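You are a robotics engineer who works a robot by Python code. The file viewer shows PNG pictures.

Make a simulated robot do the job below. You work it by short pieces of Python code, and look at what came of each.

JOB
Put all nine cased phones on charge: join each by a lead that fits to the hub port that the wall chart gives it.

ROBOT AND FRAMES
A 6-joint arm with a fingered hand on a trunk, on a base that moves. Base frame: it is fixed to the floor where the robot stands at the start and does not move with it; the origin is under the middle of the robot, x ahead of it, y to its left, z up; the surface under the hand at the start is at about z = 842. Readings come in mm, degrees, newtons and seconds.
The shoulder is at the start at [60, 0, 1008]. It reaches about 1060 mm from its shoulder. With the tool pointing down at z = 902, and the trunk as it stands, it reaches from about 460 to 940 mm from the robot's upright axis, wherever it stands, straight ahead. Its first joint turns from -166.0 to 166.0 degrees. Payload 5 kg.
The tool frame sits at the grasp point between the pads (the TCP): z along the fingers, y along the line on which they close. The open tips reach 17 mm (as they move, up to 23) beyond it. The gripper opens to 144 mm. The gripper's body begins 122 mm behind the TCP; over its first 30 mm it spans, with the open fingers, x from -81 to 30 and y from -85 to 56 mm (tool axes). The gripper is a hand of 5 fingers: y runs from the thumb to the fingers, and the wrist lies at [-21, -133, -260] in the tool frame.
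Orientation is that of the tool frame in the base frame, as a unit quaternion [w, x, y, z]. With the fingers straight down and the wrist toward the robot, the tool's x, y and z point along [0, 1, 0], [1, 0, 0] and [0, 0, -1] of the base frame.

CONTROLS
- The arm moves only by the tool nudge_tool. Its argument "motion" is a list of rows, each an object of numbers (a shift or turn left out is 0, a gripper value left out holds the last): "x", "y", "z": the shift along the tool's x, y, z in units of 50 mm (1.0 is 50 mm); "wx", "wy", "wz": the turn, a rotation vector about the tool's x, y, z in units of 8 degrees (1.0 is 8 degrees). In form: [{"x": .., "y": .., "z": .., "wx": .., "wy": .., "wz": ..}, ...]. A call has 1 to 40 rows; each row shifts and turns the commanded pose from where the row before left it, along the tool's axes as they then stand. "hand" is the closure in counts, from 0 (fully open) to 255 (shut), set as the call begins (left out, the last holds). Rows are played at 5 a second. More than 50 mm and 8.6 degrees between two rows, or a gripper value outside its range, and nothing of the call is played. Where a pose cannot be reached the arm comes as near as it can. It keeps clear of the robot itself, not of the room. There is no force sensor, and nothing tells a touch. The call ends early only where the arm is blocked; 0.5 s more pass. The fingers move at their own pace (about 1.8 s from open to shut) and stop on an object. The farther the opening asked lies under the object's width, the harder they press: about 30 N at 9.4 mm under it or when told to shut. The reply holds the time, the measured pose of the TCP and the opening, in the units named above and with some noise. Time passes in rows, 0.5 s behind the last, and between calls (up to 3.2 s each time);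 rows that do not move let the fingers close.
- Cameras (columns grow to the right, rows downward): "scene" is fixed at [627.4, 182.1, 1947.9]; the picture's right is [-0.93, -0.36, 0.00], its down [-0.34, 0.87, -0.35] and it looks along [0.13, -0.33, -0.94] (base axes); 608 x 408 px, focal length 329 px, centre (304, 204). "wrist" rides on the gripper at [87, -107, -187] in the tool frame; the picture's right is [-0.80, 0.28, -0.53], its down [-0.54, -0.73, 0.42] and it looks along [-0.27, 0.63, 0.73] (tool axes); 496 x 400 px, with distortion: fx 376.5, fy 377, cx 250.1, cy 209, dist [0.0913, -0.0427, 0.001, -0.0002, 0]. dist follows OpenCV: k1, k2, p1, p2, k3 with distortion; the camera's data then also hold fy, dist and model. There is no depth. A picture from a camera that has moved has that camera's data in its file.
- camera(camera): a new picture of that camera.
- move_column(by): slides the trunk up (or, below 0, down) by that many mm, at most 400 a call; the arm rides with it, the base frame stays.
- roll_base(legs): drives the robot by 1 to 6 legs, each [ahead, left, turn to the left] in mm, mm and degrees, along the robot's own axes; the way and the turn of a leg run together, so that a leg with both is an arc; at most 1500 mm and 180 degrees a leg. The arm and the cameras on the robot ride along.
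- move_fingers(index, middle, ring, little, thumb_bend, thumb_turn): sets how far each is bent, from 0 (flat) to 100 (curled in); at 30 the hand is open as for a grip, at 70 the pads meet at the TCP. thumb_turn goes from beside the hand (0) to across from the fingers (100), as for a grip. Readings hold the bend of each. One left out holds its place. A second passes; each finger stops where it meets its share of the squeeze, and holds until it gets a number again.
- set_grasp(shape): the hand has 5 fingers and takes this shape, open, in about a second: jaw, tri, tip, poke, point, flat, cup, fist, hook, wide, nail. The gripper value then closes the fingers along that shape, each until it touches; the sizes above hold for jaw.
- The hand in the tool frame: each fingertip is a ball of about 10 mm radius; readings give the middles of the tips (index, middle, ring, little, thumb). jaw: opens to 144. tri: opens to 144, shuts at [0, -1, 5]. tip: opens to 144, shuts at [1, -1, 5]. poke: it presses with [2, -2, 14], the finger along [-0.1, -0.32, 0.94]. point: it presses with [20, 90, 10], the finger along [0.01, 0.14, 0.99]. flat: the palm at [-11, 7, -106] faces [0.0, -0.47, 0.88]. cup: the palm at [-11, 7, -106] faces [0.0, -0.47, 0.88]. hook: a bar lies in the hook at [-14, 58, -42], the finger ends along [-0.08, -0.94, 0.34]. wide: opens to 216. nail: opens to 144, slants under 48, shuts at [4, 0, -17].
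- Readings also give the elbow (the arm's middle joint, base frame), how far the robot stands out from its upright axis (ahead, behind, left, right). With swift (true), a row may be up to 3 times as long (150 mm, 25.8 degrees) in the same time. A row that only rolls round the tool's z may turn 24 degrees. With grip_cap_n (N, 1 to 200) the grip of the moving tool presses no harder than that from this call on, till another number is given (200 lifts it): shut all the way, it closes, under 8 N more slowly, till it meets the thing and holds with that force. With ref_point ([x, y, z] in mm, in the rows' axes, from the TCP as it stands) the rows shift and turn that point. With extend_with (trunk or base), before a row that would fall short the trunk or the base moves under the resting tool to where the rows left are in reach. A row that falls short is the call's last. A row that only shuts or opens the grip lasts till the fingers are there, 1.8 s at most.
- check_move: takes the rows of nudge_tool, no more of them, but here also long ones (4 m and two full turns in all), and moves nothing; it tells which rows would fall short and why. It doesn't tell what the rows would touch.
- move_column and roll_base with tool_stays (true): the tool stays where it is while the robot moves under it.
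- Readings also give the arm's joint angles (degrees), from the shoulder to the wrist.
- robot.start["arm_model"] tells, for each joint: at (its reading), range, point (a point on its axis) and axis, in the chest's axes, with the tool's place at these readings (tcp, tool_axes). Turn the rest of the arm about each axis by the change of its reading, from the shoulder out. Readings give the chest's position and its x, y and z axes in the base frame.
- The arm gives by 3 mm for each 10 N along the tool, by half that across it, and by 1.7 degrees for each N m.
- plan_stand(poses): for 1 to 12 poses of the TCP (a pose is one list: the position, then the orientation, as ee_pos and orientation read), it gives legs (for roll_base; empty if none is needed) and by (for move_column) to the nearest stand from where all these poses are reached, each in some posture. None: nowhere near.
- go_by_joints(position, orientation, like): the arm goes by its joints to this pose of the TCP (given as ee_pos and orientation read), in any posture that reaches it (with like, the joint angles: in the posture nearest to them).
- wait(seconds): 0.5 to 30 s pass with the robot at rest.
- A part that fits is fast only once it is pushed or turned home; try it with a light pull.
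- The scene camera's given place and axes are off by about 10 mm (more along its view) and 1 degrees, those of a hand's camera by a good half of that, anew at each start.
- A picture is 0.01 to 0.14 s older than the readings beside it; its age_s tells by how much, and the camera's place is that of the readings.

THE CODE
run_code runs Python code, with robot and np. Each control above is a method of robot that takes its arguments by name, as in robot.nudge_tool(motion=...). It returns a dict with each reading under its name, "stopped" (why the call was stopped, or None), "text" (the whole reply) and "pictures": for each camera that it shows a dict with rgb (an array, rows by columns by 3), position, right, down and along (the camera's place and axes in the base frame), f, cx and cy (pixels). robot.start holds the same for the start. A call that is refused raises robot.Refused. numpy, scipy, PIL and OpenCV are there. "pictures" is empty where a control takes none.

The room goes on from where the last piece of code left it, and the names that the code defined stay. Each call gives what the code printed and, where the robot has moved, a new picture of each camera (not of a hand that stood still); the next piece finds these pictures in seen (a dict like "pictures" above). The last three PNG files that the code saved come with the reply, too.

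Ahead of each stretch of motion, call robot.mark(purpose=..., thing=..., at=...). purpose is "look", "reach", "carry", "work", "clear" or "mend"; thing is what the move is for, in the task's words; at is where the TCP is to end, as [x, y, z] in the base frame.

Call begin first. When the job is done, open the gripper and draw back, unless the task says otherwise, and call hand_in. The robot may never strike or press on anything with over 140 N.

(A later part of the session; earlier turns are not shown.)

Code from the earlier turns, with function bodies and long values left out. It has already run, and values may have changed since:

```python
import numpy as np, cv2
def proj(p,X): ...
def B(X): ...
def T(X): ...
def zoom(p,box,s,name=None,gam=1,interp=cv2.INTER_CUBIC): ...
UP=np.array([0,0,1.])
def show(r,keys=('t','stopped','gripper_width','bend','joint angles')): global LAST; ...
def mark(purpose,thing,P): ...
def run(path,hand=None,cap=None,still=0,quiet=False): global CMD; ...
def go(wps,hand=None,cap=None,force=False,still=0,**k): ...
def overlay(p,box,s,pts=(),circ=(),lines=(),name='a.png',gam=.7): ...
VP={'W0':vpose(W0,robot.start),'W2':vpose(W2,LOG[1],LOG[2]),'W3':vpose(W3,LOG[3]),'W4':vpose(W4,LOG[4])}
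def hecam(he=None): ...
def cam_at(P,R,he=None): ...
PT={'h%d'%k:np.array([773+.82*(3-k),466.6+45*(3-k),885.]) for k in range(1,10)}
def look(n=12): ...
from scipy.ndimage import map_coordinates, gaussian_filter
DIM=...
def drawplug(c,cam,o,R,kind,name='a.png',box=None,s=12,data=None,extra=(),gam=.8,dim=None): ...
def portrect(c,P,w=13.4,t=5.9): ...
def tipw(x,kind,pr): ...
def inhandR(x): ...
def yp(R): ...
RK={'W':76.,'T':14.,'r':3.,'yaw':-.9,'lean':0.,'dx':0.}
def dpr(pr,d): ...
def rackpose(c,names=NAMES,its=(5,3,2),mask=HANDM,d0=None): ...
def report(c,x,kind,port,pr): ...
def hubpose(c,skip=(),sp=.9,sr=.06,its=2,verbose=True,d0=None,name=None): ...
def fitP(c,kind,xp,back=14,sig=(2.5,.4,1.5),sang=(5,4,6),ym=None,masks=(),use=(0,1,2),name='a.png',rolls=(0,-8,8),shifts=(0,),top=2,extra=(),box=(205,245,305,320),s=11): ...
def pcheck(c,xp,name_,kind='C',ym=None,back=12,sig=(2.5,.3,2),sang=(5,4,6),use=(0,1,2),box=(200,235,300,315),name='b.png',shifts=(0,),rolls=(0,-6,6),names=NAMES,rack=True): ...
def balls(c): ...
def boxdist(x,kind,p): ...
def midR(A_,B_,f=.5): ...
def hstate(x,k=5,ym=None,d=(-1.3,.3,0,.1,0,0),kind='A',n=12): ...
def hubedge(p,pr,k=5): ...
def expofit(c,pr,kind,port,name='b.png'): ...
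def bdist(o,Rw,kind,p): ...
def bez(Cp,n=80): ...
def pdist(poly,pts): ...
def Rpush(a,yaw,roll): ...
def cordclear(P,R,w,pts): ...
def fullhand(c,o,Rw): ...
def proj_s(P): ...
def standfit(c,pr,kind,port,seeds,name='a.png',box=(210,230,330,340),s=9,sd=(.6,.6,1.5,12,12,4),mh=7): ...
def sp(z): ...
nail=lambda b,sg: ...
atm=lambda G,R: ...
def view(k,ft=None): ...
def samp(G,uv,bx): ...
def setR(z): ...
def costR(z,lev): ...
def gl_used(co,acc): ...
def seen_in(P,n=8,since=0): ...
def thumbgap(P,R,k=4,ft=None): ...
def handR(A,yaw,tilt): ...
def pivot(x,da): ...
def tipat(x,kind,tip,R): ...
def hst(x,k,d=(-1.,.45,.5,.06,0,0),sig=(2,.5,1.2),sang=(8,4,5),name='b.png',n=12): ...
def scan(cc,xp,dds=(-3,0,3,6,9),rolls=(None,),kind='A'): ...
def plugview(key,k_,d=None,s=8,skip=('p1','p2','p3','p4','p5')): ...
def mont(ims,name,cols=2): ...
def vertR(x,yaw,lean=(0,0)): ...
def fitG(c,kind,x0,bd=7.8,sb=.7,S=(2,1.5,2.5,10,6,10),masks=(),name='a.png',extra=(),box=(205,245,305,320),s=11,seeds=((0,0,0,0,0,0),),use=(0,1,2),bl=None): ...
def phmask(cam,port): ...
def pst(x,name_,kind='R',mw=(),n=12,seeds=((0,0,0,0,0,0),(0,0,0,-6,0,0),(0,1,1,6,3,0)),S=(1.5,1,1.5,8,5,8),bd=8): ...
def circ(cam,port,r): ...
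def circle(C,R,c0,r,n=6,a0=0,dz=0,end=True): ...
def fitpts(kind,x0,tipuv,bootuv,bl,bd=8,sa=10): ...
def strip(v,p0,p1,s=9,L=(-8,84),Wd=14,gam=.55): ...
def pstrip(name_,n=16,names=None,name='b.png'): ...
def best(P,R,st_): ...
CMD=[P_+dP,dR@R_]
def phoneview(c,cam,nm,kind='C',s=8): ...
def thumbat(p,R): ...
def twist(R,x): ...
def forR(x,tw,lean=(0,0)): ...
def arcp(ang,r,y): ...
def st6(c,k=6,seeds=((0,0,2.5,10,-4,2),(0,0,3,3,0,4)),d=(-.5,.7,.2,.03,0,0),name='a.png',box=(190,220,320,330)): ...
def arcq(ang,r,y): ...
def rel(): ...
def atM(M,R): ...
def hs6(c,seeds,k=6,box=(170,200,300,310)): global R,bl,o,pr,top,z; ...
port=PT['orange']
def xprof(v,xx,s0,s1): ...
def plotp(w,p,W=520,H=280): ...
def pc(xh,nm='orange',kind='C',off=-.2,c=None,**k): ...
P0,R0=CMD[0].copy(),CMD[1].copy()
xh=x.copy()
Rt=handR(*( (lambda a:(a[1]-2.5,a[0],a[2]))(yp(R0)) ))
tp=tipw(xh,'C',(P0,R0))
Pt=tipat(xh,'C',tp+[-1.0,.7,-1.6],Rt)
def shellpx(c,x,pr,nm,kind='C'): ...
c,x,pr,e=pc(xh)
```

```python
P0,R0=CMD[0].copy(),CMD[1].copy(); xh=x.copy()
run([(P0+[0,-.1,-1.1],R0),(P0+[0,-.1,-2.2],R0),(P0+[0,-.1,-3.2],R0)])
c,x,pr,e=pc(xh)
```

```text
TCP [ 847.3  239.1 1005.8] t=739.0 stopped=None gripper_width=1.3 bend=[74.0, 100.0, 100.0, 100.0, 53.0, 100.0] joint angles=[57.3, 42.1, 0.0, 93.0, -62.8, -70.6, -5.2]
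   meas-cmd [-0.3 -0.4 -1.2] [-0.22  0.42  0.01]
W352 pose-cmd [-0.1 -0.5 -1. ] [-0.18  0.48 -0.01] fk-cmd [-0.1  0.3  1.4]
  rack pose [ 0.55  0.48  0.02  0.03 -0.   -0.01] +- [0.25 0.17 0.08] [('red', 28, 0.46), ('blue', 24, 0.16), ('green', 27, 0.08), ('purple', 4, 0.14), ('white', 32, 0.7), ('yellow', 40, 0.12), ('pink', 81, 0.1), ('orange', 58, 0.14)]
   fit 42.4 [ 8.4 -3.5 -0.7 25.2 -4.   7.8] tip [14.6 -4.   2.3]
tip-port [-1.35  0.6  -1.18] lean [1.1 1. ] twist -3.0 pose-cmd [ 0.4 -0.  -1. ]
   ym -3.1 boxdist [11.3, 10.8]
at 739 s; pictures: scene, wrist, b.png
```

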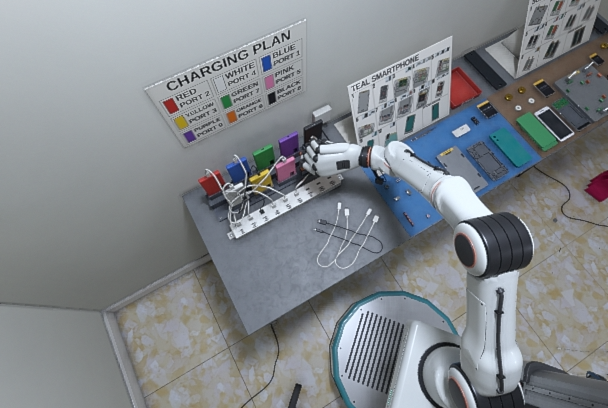

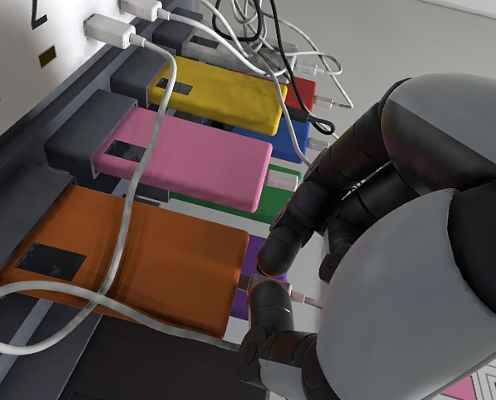

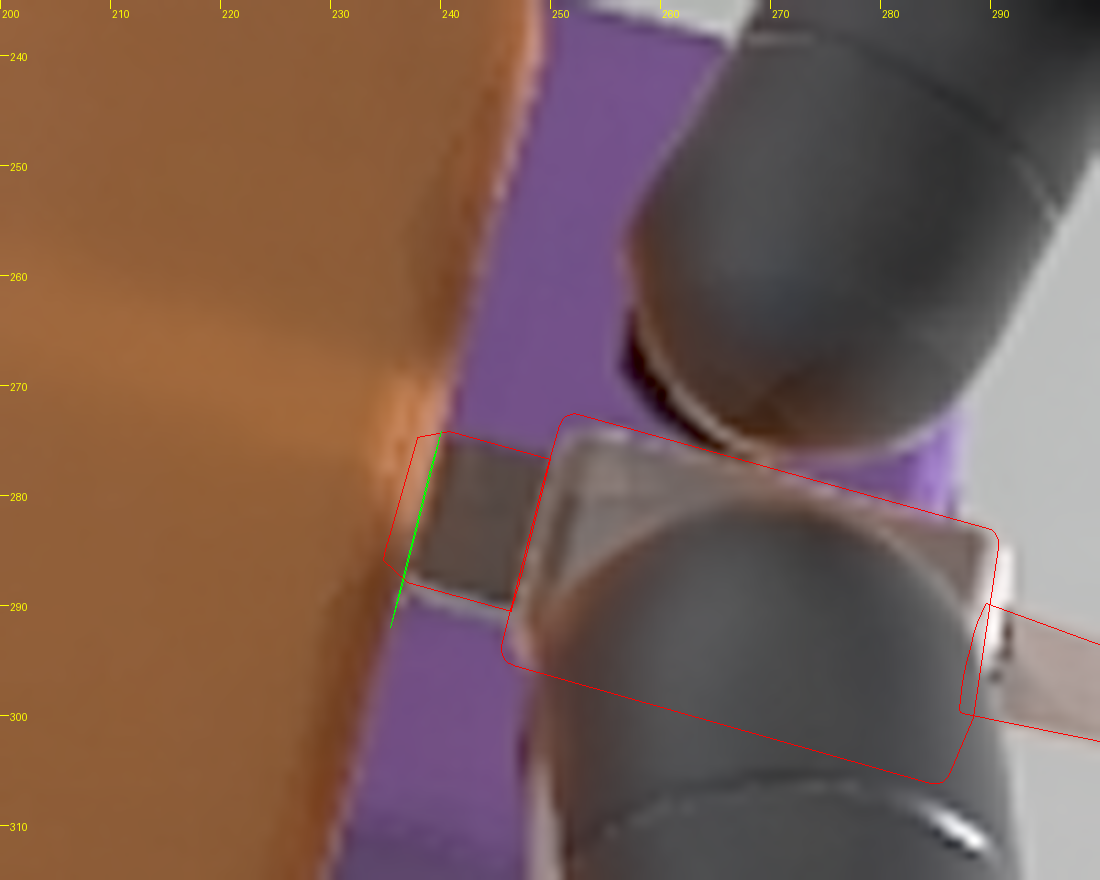

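```python
L=seen_in(PT['orange'],n=400); out=[]
for d_,k_,uv in L:
    cm=cam_at(*VP[k_]); v_=T(cm['position'])-PT['orange']; el=np.degrees(np.arcsin(v_[2]/np.linalg.norm(v_)))
    if el>14: out.append((d_,k_,uv,round(el),round(np.degrees(np.arctan2(v_[1],v_[0])))))
print(out[:20]); print(RK)
ims=[]
for d_,k_,uv,el,az in out[:4]:
    v=view(k_); p_=rackpose(v); cm=cam_at(*p_); m=proj(cm,B(PT['orange'])).astype(int)
    ims.append(overlay(v,(m[0]-22,m[1]-22,m[0]+22,m[1]+22),11,lines=[portrect(cm,PT['orange'],9.6,3.7)],name=None))
mont(ims,'a.png'); phoneview(c,cam_at(*pr),'pink',s=12).save('b.png')
```

```text
[(584, 'W0', [288, 72], 30, -151)]
{'W': np.float64(70.10308731102982), 'T': np.float64(14.216322367355522), 'r': np.float64(4.5676797698267), 'yaw': np.float64(-0.9835517405934628), 'lean': np.float64(0.0030206044623634475), 'dx': np.float64(-0.010295593291121168)}
  rack pose [ 0.43 -0.09 -0.14 -0.01 -0.   -0.04] +- [0.69 0.51 0.59] [('green', 11, 0.04), ('purple', 43, 0.05), ('black', 42, 0.05), ('yellow', 8, 0.08), ('pink', 31, 0.06), ('orange', 30, 0.13)]
at 739 s; pictures: a.png, b.png
```

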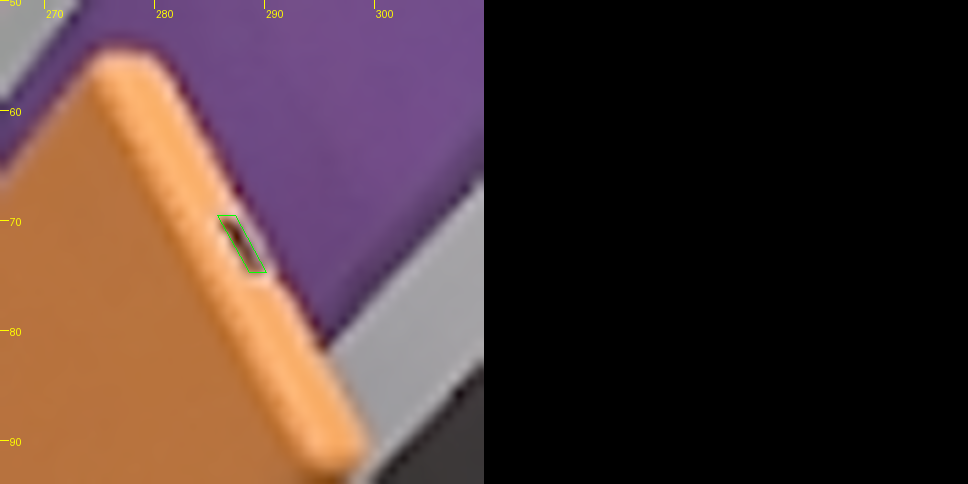

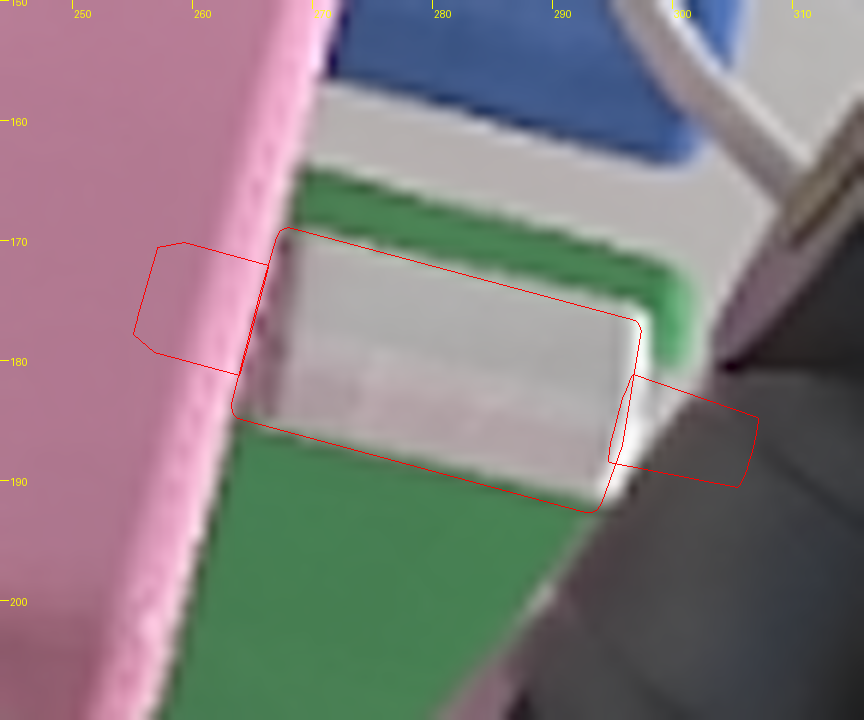

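```python
def calib(key,k,ft,seeds,d=None):
    v=view(key); f_=np.array(LAST['fingertips'],float); f_[0]=ft[0]; f_[4]=ft[1]; v['ft']=f_
    p_=hubpose(v,skip=tuple('p%d'%j for j in range(1,7)),verbose=False) if d is None else dpr(v['pr'],np.array(d,float))
    z_,o_,R_=standfit(v,p_,'A',PT['h%d'%k],seeds,name=None); bl=balls(v); mid=bl.mean(0); ym=mid[1]-.85*(mid[2]+15.9)
    ot=p_[1].T@(o_-p_[0]); ut=p_[1].T@R_[:,0]; N=np.array([4.2,0,-1.4]); s_=(N-ot)@ut; q=ot+ut*s_
    print(key,'balls',bl[:,1].round(1),'ym %.2f'%ym,'plug at nails',q.round(1),'off %.2f'%(q[1]-ym),'yaw in hand %.1f'%np.degrees(np.arcsin(ut[1])),'s',round(s_,1))
calib('W325',6,([5.1,14.5,-15.3],[1.9,-16,-17.2]),((0,0,2.8,1,-1,3),),d=(-.5,.7,.2,.03,0,0))
calib('W326',6,([5.1,14.5,-15.3],[1.9,-16,-17.2]),((0,0,3,1,0,3),),d=(-.5,.7,.2,.03,0,0))
calib('W330',6,([4.5,14.3,-15.3],[2.5,-15,-17.2]),((0,0,1.1,10,0,1),))
calib('W331',6,([4.5,14.3,-15.3],[2.5,-15,-17.2]),((0,0,2.5,1,0,3),))
calib('W336',5,([4.5,14.3,-15.3],[2.5,-15,-17.2]),((0,0,5.5,2,6,2),))
```

```text
stand [(np.float64(36.1), [-0.0, 0.2, 3.0, -0.6, -3.7, 0.6])]
W325 balls [ 13.2 -16.1] ym -1.17 plug at nails [ 5.8 -3.3 -4.4] off -2.17 yaw in hand 1.7 s -13.6
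  stand [(np.float64(47.6), [0.3, -0.2, 2.4, 6.2, 2.7, 4.7])]
W326 balls [ 13.7 -15.7] ym -0.70 plug at nails [ 4.5 -1.3 -2.4] off -0.58 yaw in hand -4.0 s -8.5
  stand [(np.float64(41.1), [0.2, -0.2, 1.5, 10.0, -1.5, 0.9])]
W330 balls [ 13.4 -14.8] ym -0.39 plug at nails [ 6.2 -0.7 -3.3] off -0.34 yaw in hand -2.0 s -18.8
  stand [(np.float64(32.7), [0.2, -0.3, 3.3, 7.4, 3.2, 2.5])]
W331 balls [ 13.4 -14.5] ym -0.25 plug at nails [ 4.6  0.  -1.7] off 0.28 yaw in hand -6.5 s -18.6
  stand [(np.float64(29.3), [0.2, -0.4, 5.5, 1.0, 6.3, 2.4])]
W336 balls [ 13.4 -14.8] ym -0.40 plug at nails [ 6.7 -0.9 -3.4] off -0.51 yaw in hand -9.3 s -19.2
at 739 s; pictures: none, as the robot has not moved
```

```python
P0,R0=CMD[0].copy(),CMD[1].copy(); xh=x.copy()
run([(P0+[.6,-.2,0.1],R0),(P0+[1.3,-.4,0.2],R0)])
c,x,pr,e=pc(xh,off=-.5)
```

```text
TCP [ 848.1  238.6 1005.5] t=740.0 stopped=None gripper_width=1.4 bend=[75.0, 100.0, 100.0, 100.0, 53.0, 100.0] joint angles=[57.3, 42.3, 0.0, 92.7, -62.9, -70.6, -5.1]
   meas-cmd [-0.8 -0.5 -1.7] [-0.22  0.42  0.01]
W353 pose-cmd [-0.5 -0.5 -1.9] [-0.22  0.42 -0.02] fk-cmd [-0.3  0.4  0.8]
  rack pose [ 0.69  0.29  1.08  0.07 -0.   -0.  ] +- [0.25 0.17 0.08] [('red', 28, 0.31), ('blue', 25, 0.13), ('green', 27, 0.09), ('purple', 4, 0.22), ('white', 33, 0.92), ('yellow', 40, 0.13), ('pink', 81, 0.11), ('orange', 56, 0.2)]
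   fit 40.9 [ 9.1 -3.7 -2.2 19.2 -3.6  8.8] tip [15.6 -4.1  0.1]
tip-port [-2.67 -0.29 -0.94] lean [-4.8  1. ] twist -3.6 pose-cmd [ 0.2 -0.3 -0.8]
   ym -3.3 boxdist [11.0, 10.3]
at 740 s; pictures: scene, wrist, b.png
```

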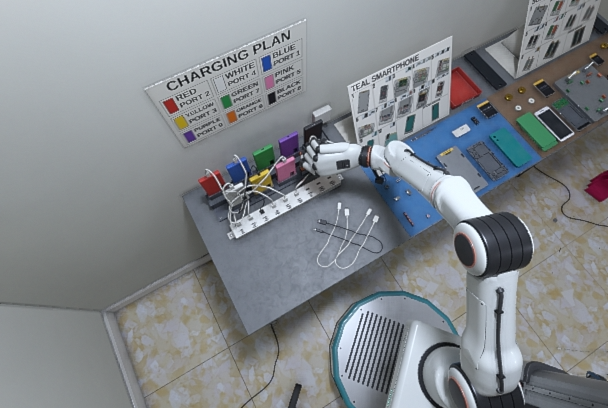

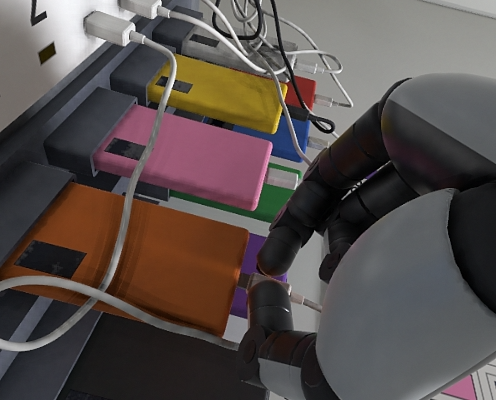

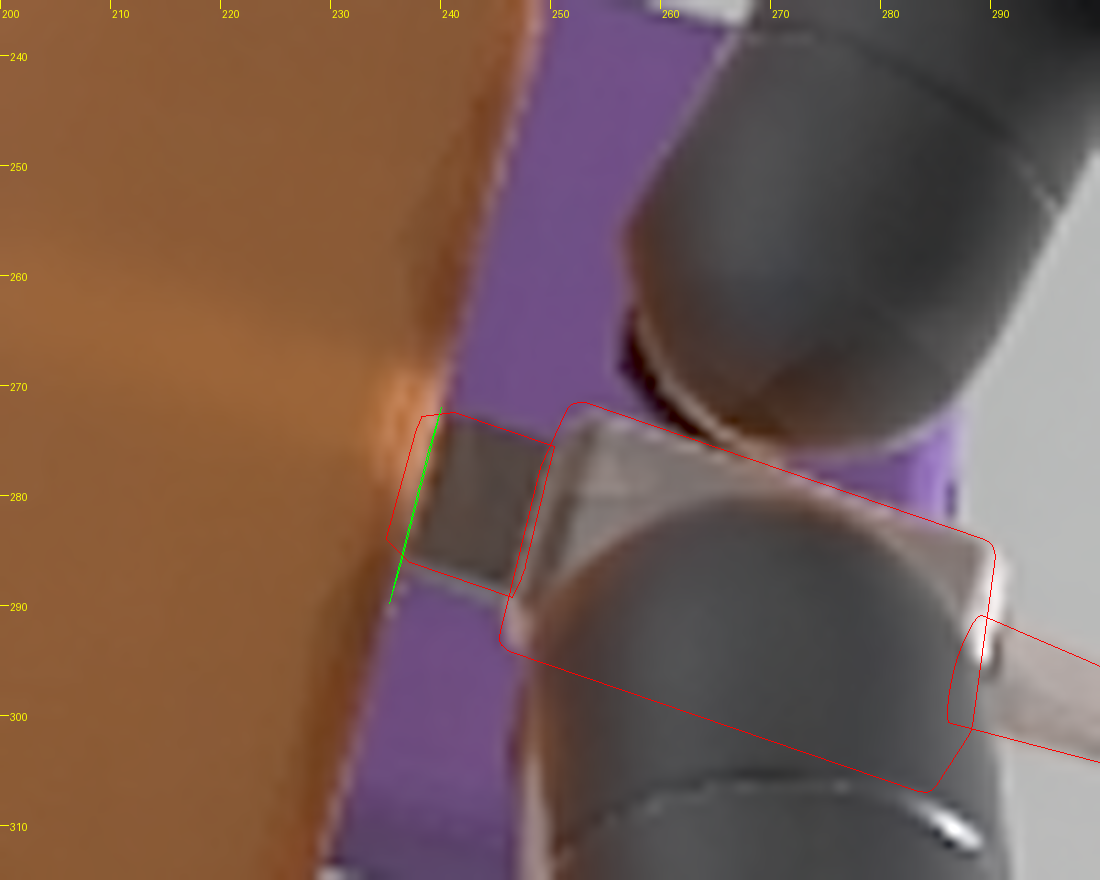

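```python
P0,R0=CMD[0].copy(),CMD[1].copy(); xh=x.copy()
tp=tipw(xh,'C',(P0,R0)); Rt=forR(xh,0.,lean=(2,0))
mark('mend','phone plug of the lead for the orange phone',P0+[-8,0,-5])
wps=[(P0+[-.5,0,3],R0),(tipat(xh,'C',tp+[-6,0,3],Rt),Rt),(tipat(xh,'C',tp+[-9.3,0,0],Rt),Rt),(tipat(xh,'C',tp+[-9.3,0,-4.2],Rt),Rt)]
go(wps,v=4,w=2,acc=1)
c,x,pr,e=pc(xh,off=-.5,shifts=(0,1.5)) if False else (None,)*4
def pf(xh,nm='orange',kind='C',off=-.5):
    c=look(16); bl=balls(c); ym=bl[:,1].mean()+off+(bl[:,2].mean()+15.9)*-.85; pr=rackpose(c)
    x=fitP(c,kind,xh,back=4,sig=(2.5,.15,2.5),sang=(6,1,1),ym=ym,rolls=(0,),shifts=(0,1.5),top=1,name='b.png',box=(215,250,305,320),extra=[portrect(cam_at(*pr),PT[nm],9.6,3.7)]); return c,x,pr,report(c,x,kind,PT[nm],pr)
c,x,pr,e=pf(xh)
```

```text
hand A 17.2 yaw 8.9 tilt 3.3
  sim: rows 7 err 0.0 jump 2 margin 53 q5 71..78 clear 31 ('knuckle', 'front') q [ 59.  44.   0.  94. -58. -78. -13.]
TCP [ 837.8  239.8 1002.6] t=741.6 stopped=None gripper_width=1.4 bend=[75.0, 100.0, 100.0, 100.0, 53.0, 100.0] joint angles=[58.6, 44.0, 0.0, 94.2, -58.5, -77.4, -13.0]
   meas-cmd [ 0.   0.2 -0.8] [-0.37  0.2  -0.04]
W354 pose-cmd [ 0.1 -0.7 -0.7] [-0.3   0.19 -0.08] fk-cmd [0.8 1.2 1.5]
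  rack pose [ 0.86  0.42  0.27  0.08 -0.02 -0.02] +- [0.19 0.11 0.09] [('red', 17, 0.34), ('blue', 16, 0.18), ('green', 22, 0.05), ('black', 28, 0.06), ('white', 30, 1.16), ('yellow', 38, 0.13), ('pink', 79, 0.14), ('orange', 88, 0.09)]
   fit 45.5 [ 9.1 -3.9 -2.5 17.  -4.5  9. ] tip [15.7 -4.4 -0.5]
tip-port [-11.69  -0.74  -4.64] lean [-0.3 -1.4] twist -0.2 pose-cmd [ 0.9 -0.3 -0.5]
at 742 s; pictures: scene, wrist, b.png
```

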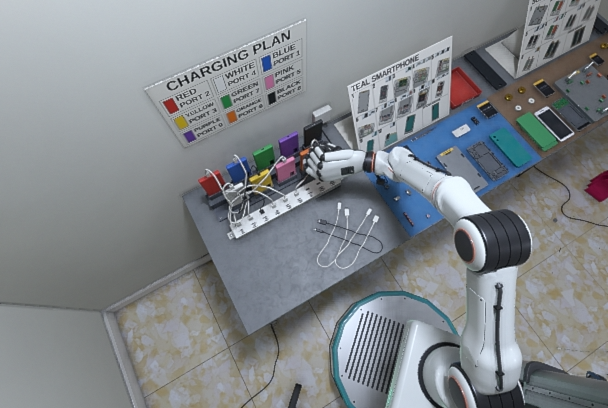

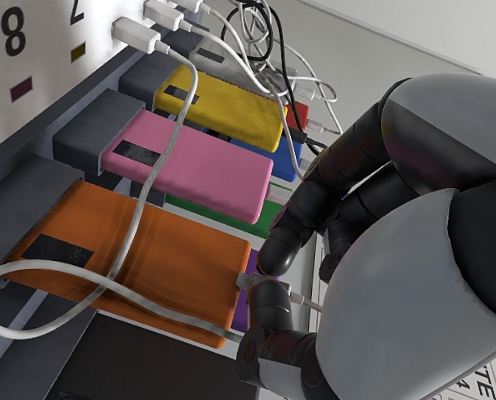

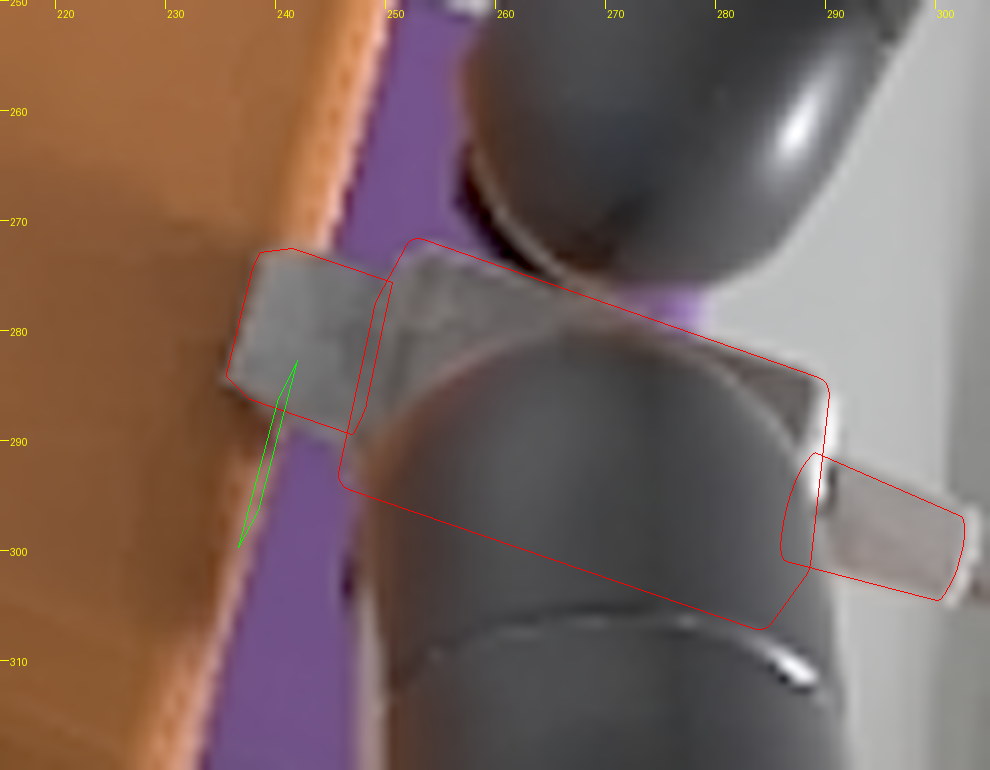

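```python
xr=x.copy(); cr=c; er=e.copy()
def track(c):
    out=[]
    for s0,s1 in ((1.5,4.5),(-30,-26)):
        w,a=xprof(cr,xr,*((s0,s1))); w,b=xprof(c,xr,s0,s1); ga,gb=[np.linalg.norm(np.gradient(p,axis=0),axis=1) for p in (a,b)]
        sh=np.arange(-45,46); cc=[np.dot(ga[45:-45],np.roll(gb,-k)[45:-45]) for k in sh]; out.append(sh[int(np.argmax(cc))]*.1)
    return np.round(out,1)
P0,R0=CMD[0].copy(),CMD[1].copy()
run([(P0+[1.5,.3,-.2],R0),(P0+[3.0,.6,-.4],R0)])
c=look(16); pr=rackpose(c); print(track(c)); e=report(c,xr,'C',port,pr); drawplug(c,hecam(),xr[:3],inhandR(xr),'C','b.png',box=(215,250,305,320),s=11,gam=.65);
```

```text
TCP [ 838.8  240.1 1003.4] t=742.3 stopped=None gripper_width=1.7 bend=[75.0, 100.0, 100.0, 100.0, 53.0, 100.0] joint angles=[58.5, 44.3, 0.0, 93.6, -58.7, -77.2, -12.7]
   meas-cmd [-1.9 -0.2  0.4] [-0.26  0.35 -0.08]
W355 pose-cmd [-1.3 -0.2 -0.2] [-0.24  0.3  -0.12] fk-cmd [0.4 0.6 1.6]
  rack pose [ 1.91 -0.23 -0.28  0.03 -0.03 -0.02] +- [0.2  0.11 0.12] [('red', 17, 0.53), ('blue', 15, 0.27), ('green', 22, 0.06), ('black', 27, 0.06), ('white', 30, 0.65), ('yellow', 38, 0.1), ('pink', 80, 0.21), ('orange', 97, 0.09)]
[-1.   0.8]
tip-port [-9.08 -0.23 -5.06] lean [-0.4 -1.4] twist -0.2 pose-cmd [ 0.6 -0.4 -0.5]
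at 742 s; pictures: scene, wrist, b.png
```

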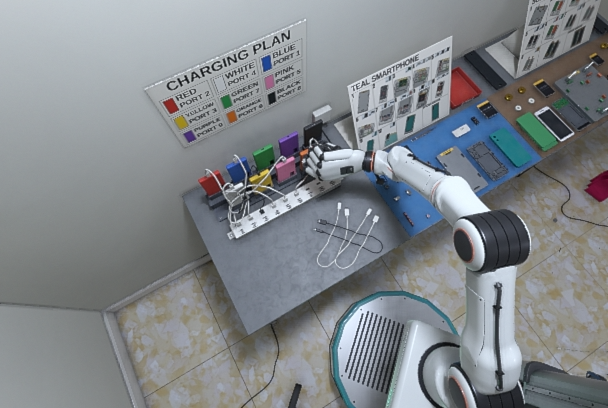

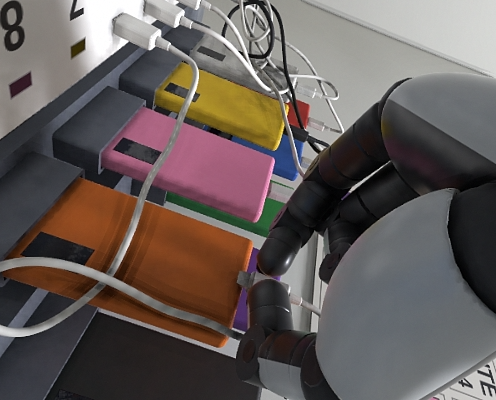

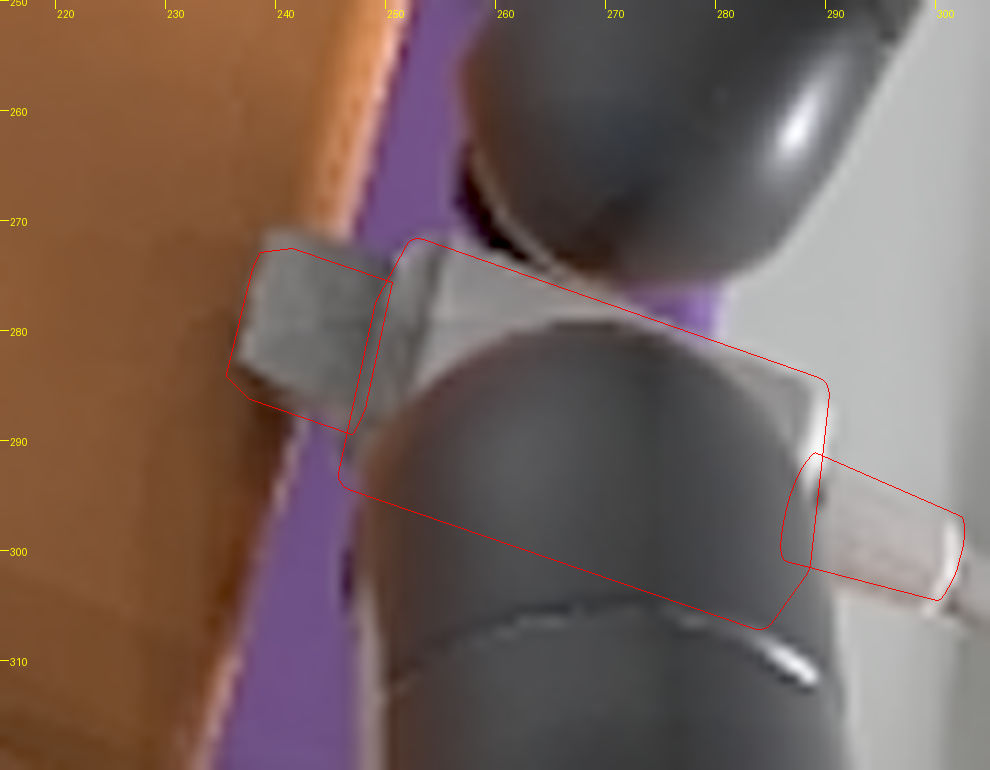

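```python
x2=fitP(c,'C',pivot(xr,-4.5)*0+np.r_[xr[:3]+[0,.5,-.4],xr[3]-4.6,xr[4:]],back=4,sig=(2.5,.15,2.5),sang=(4,1,1),ym=-3.2,rolls=(0,),shifts=(0,1),top=1,name='b.png',box=(215,250,305,320))
e=report(c,x2,'C',port,pr); print(balls(c),balls(cr))
mont([plotp(*xprof(c,x2,s0,s1)) for s0,s1 in ((1,2.5),(3.5,5.2),(-31,-27),(-22,-20))],'a.png')
```

```text
fit 44.4 [ 9.2 -3.5 -3.5 12.7 -3.5  9.1] tip [15.9 -3.9 -2. ]
tip-port [-10.66   0.06  -4.79] lean [-4.7 -1.1] twist 0.1 pose-cmd [ 0.6 -0.4 -0.5]
[[  4.77   9.11 -15.5 ]
 [  2.1  -14.87 -16.7 ]] [[  4.74   9.09 -15.5 ]
 [  2.01 -15.6  -16.7 ]]
at 742 s; pictures: b.png, a.png
```

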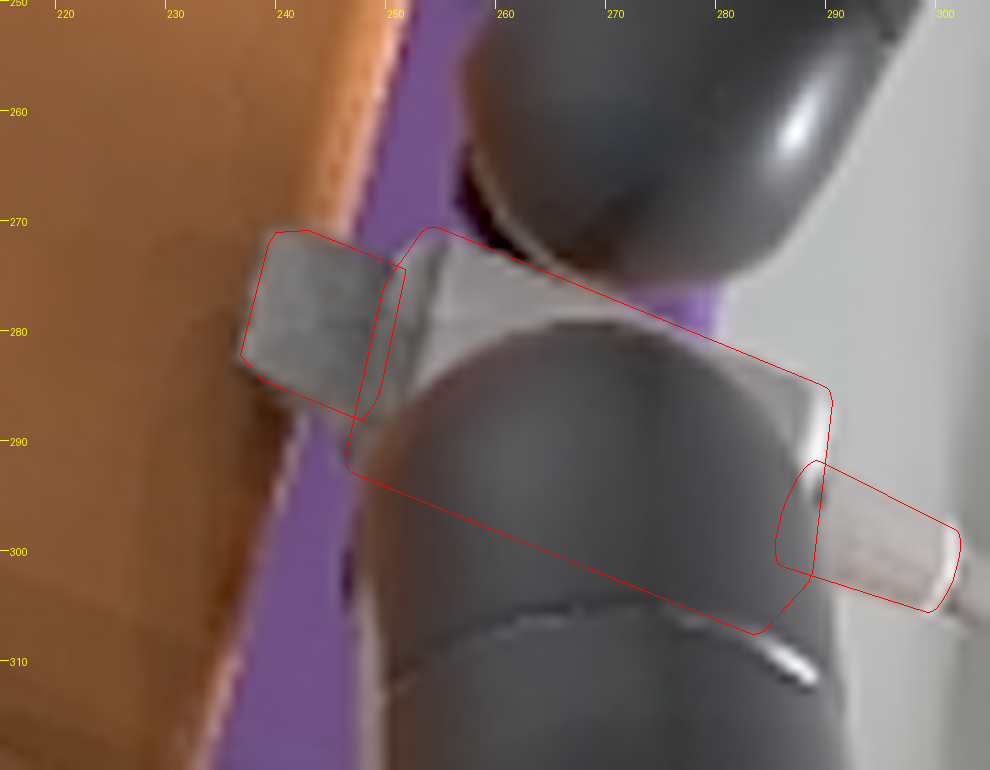

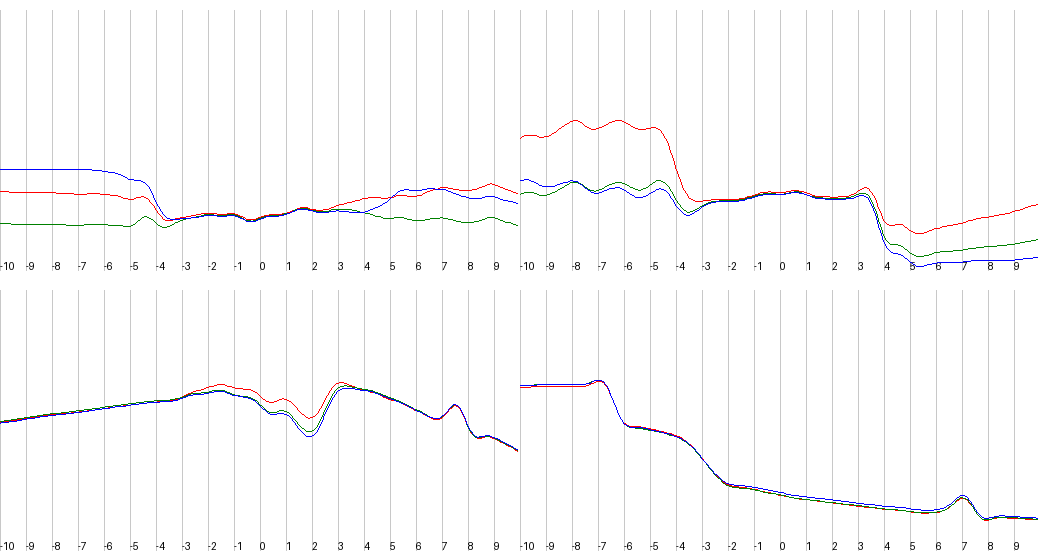

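```python
tipT=x2[:3]+inhandR(x2)[:,0]*6.9+pr[1].T@np.array([1.9,.95,0])
xk=x2.copy(); xk[3]=14.7; xk[4]=-1.5; xk[5]=7; xk[:3]=tipT-inhandR(xk)[:,0]*6.9; print(xk.round(2),tipT.round(2))
cr,xr=c,xk.copy()
P0,R0=CMD[0].copy(),CMD[1].copy(); off_=np.array([.5,-.7,-.6])
Rt=forR(xk,0.5); f_=lambda d:(tipat(xk,'C',port+np.array(d)-off_,Rt),Rt)
mark('carry','phone plug of the lead for the orange phone',f_([0,0,0])[0])
go([(P0+[-1.5,0,1.5],R0),f_([-9,-.5,3.5]),f_([-3,-.3,5]),f_([0,0,4]),f_([0,0,1.6])],v=3.5,w=2,acc=1)
c=look(16); pr=rackpose(c); print(track(c)); e=report(c,xk,'C',port,pr); drawplug(c,hecam(),xk[:3],inhandR(xk),'C','b.png',box=(215,250,305,320),s=11,gam=.65,extra=[portrect(cam_at(*pr),port,9.6,3.7)]);
```

```text
[ 8.64 -3.01 -1.84 14.7  -1.5   7.  ] [15.31 -3.19 -0.09]
  hand A 14.7 yaw 7.5 tilt 1.5
  sim: rows 7 err 0.0 jump 2 margin 51 q5 76..78 clear 27 ('knuckle', 'front') q [ 58.  44.   0.  94. -56. -76. -17.]
TCP [ 846.8  240.1 1008.1] t=744.0 stopped=None gripper_width=1.6 bend=[74.0, 100.0, 100.0, 100.0, 53.0, 100.0] joint angles=[57.9, 44.0, 0.0, 94.3, -56.2, -76.1, -16.9]
   meas-cmd [-2.1  0.3 -1.6] [-0.08  0.4   0.15]
W356 pose-cmd [-1.2 -0.7 -1.4] [-0.09  0.39  0.1 ] fk-cmd [-0.7  0.7  0.9]
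  rack pose [ 1.05  0.42  0.67  0.08 -0.01 -0.05] +- [0.19 0.11 0.09] [('red', 18, 0.36), ('blue', 21, 0.28), ('green', 28, 0.08), ('purple', 6, 0.09), ('black', 32, 0.09), ('white', 31, 0.98), ('yellow', 39, 0.16), ('pink', 82, 0.23), ('orange', 107, 0.11)]
[-0.3  0.5]
tip-port [-0.73  0.39  1.44] lean [-0.4 -0. ] twist 0.5 pose-cmd [-0.1 -0.3 -0.8]
at 744 s; pictures: scene, wrist, b.png
```

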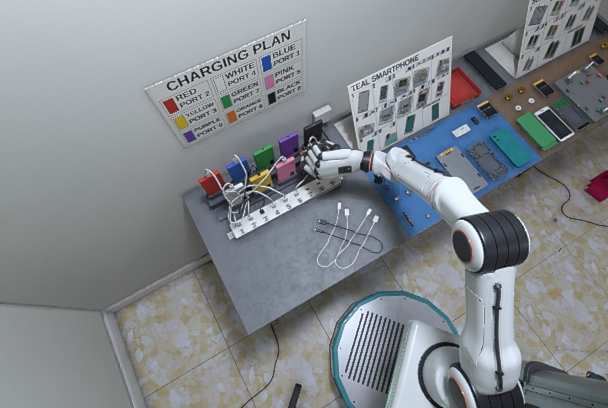

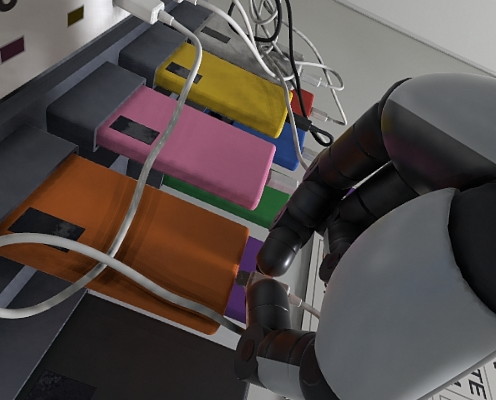

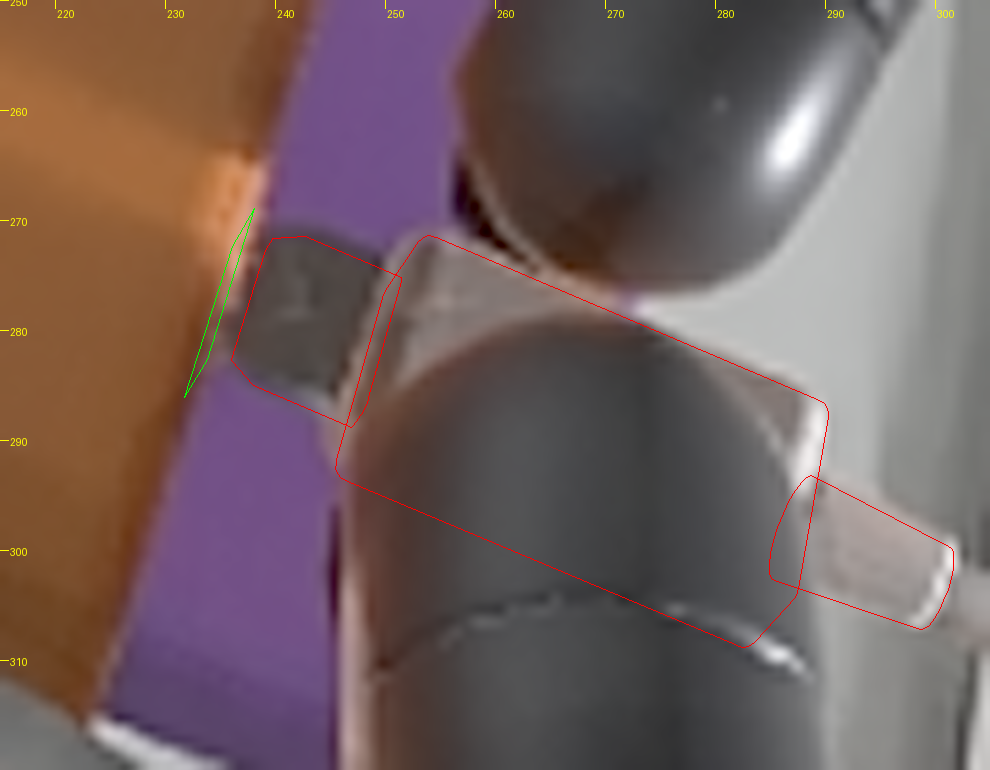

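```python
xk[3]-=1.8; xk[:3]+=np.array([.1,0,-.35]); print((xk[:3]+inhandR(xk)[:,0]*6.9-tipT).round(2))
P0,R0=CMD[0].copy(),CMD[1].copy()
run([(P0+[.7,-.2,-.1],R0),(P0+[1.4,-.4,-.3],R0)])
def pk():
    c=look(16); pr=rackpose(c); print(track(c)); e=report(c,xk,'C',port,pr); drawplug(c,hecam(),xk[:3],inhandR(xk),'C','b.png',box=(215,250,305,320),s=11,gam=.65,extra=[portrect(cam_at(*pr),port,9.6,3.7)]); return c,pr,e
c,pr,e=pk()
```

```text
[ 0.15  0.   -0.56]
TCP [ 850.7  239.3 1008.5] t=744.7 stopped=None gripper_width=0.4 bend=[74.0, 100.0, 100.0, 100.0, 54.0, 100.0] joint angles=[57.9, 44.2, 0.0, 93.9, -56.2, -76.0, -16.7]
   meas-cmd [ 0.4 -0.  -0.9] [-0.08  0.4   0.15]
W357 pose-cmd [-0.3  0.4 -0.6] [-0.02  0.39  0.09] fk-cmd [-0.1  0.1  1.5]
  rack pose [ 0.06 -0.5   0.07  0.06 -0.01 -0.04] +- [0.19 0.11 0.09] [('red', 17, 0.31), ('blue', 21, 0.21), ('green', 27, 0.05), ('purple', 6, 0.08), ('black', 33, 0.1), ('white', 31, 0.99), ('yellow', 38, 0.15), ('pink', 81, 0.19), ('orange', 109, 0.1)]
[-0.6 -4. ]
tip-port [0.03 0.13 1.35] lean [-2.2 -0.2] twist 0.6 pose-cmd [-0.2 -0.1 -0.6]
at 745 s; pictures: scene, wrist, b.png
```

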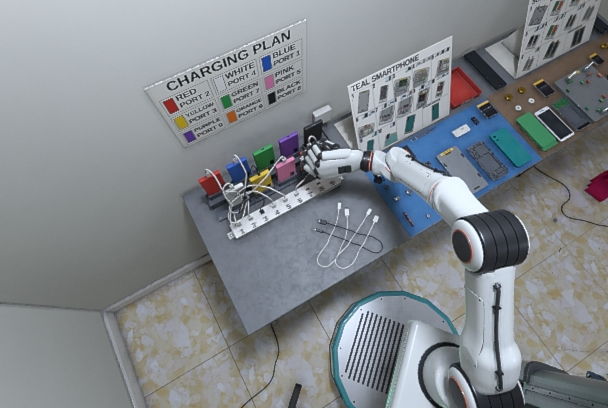

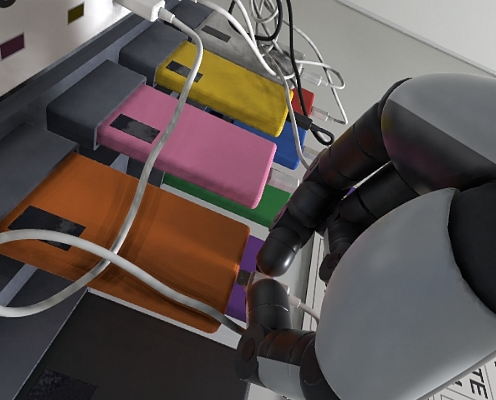

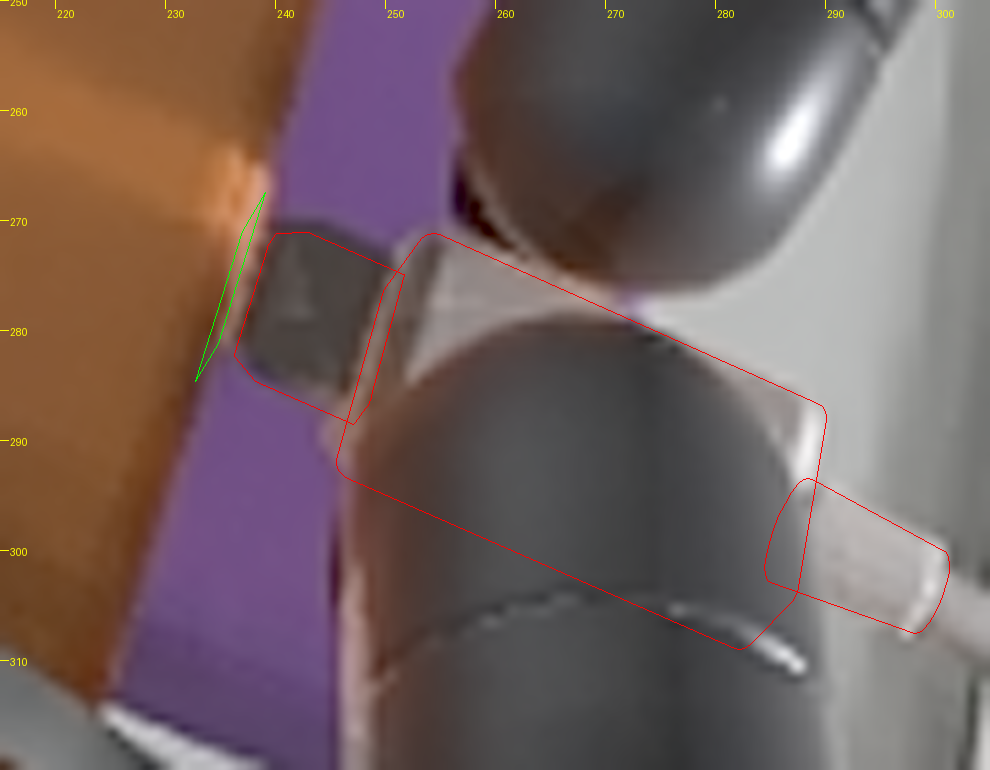

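```python
P0,R0=CMD[0].copy(),CMD[1].copy()
mark('work','phone plug of the lead for the orange phone',P0-UP*4)
run([(P0+[.45,0,-.7],R0),(P0+[.6,0,-1.7],R0),(P0+[.6,0,-2.7],R0)])
c,pr,e=pk()
```

```text
TCP [ 849.6  239.4 1007.7] t=745.7 stopped=None gripper_width=0.3 bend=[74.0, 100.0, 100.0, 100.0, 54.0, 100.0] joint angles=[57.8, 44.5, 0.0, 93.7, -56.2, -76.0, -16.8]
   meas-cmd [-1.2  0.   1. ] [-0.1   0.41 -0.05]
W358 pose-cmd [-1.  -0.3  1.1] [-0.01  0.41 -0.06] fk-cmd [-0.1  1.3  2. ]
  rack pose [ 0.93  0.05 -0.43  0.01 -0.03  0.04] +- [0.19 0.11 0.1 ] [('red', 17, 0.53), ('blue', 21, 0.28), ('green', 27, 0.07), ('purple', 3, 0.09), ('black', 31, 0.05), ('white', 31, 1.66), ('yellow', 38, 0.22), ('pink', 82, 0.19), ('orange', 109, 0.08)]
[-0.5  4.2]
tip-port [ 0.77 -0.06 -0.09] lean [-2.2 -0.2] twist 0.5 pose-cmd [-0.1 -0.3  0.7]
at 746 s; pictures: scene, wrist, b.png
```

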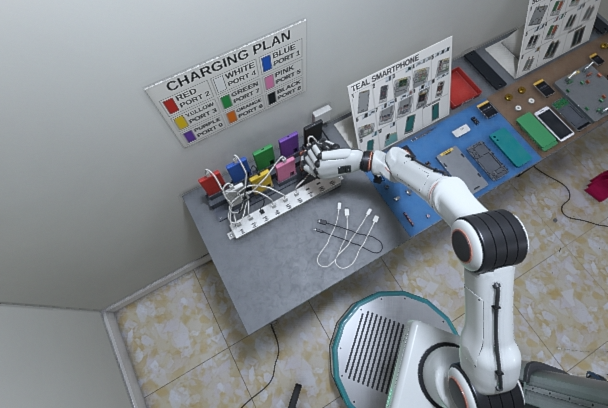

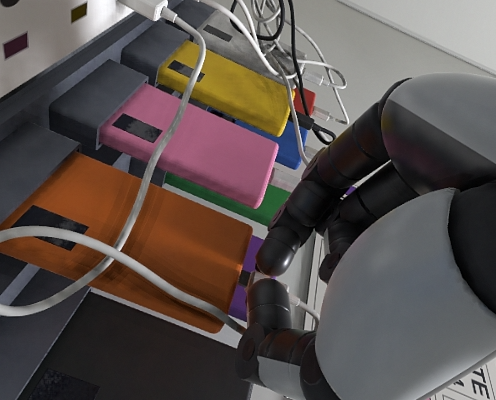

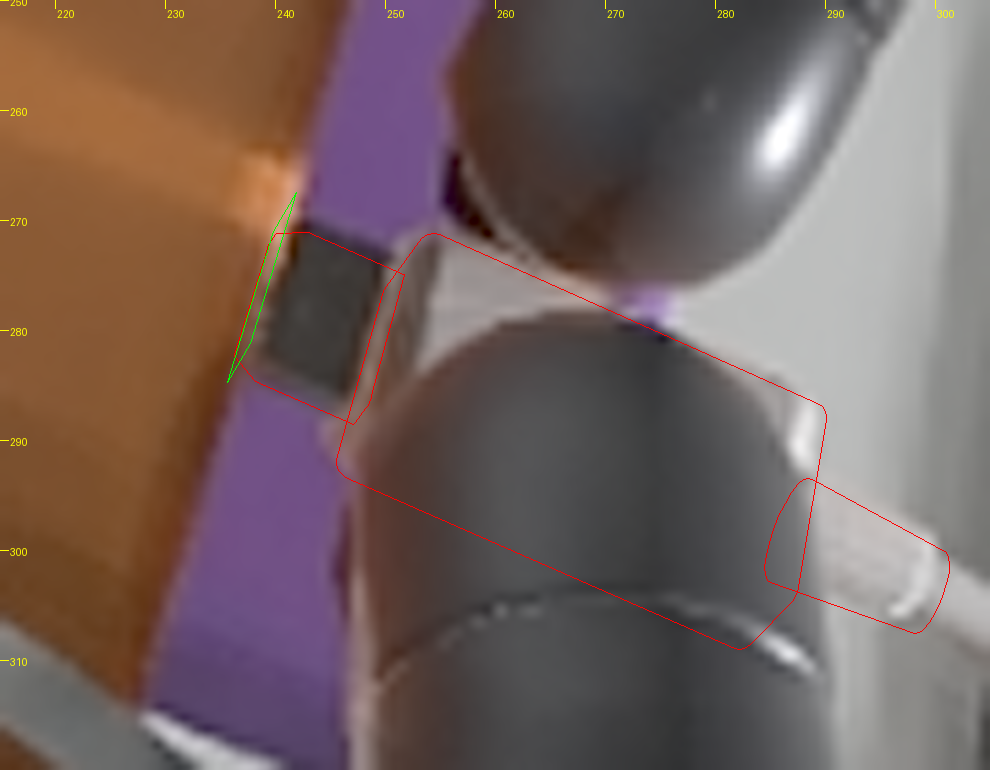

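```python
P0,R0=CMD[0].copy(),CMD[1].copy()
run([(P0+[0,0,-.8],R0),(P0+[0,0,-1.6],R0)])
c,pr,e=pk()
```

```text
TCP [ 851.4  239.7 1005.3] t=746.6 stopped=None gripper_width=0.4 bend=[74.0, 100.0, 100.0, 100.0, 54.0, 100.0] joint angles=[57.8, 44.8, 0.0, 93.5, -56.1, -76.1, -17.0]
   meas-cmd [0.6 0.3 0.2] [-0.13  0.3   0.05]
W359 pose-cmd [0.3 0.3 0.3] [-0.12  0.33  0.02] fk-cmd [0.6 1.2 2. ]
  rack pose [ 0.13 -0.66 -0.32  0.08  0.   -0.03] +- [0.19 0.11 0.09] [('red', 17, 0.61), ('blue', 17, 0.51), ('green', 25, 0.07), ('black', 28, 0.13), ('white', 31, 1.68), ('yellow', 38, 0.16), ('pink', 83, 0.17), ('orange', 106, 0.1)]
[-0.7  4.1]
tip-port [ 1.24 -0.16 -2.41] lean [-2.1 -0.2] twist 0.5 pose-cmd [ 0.4 -0.4 -0. ]
at 747 s; pictures: scene, wrist, b.png
```

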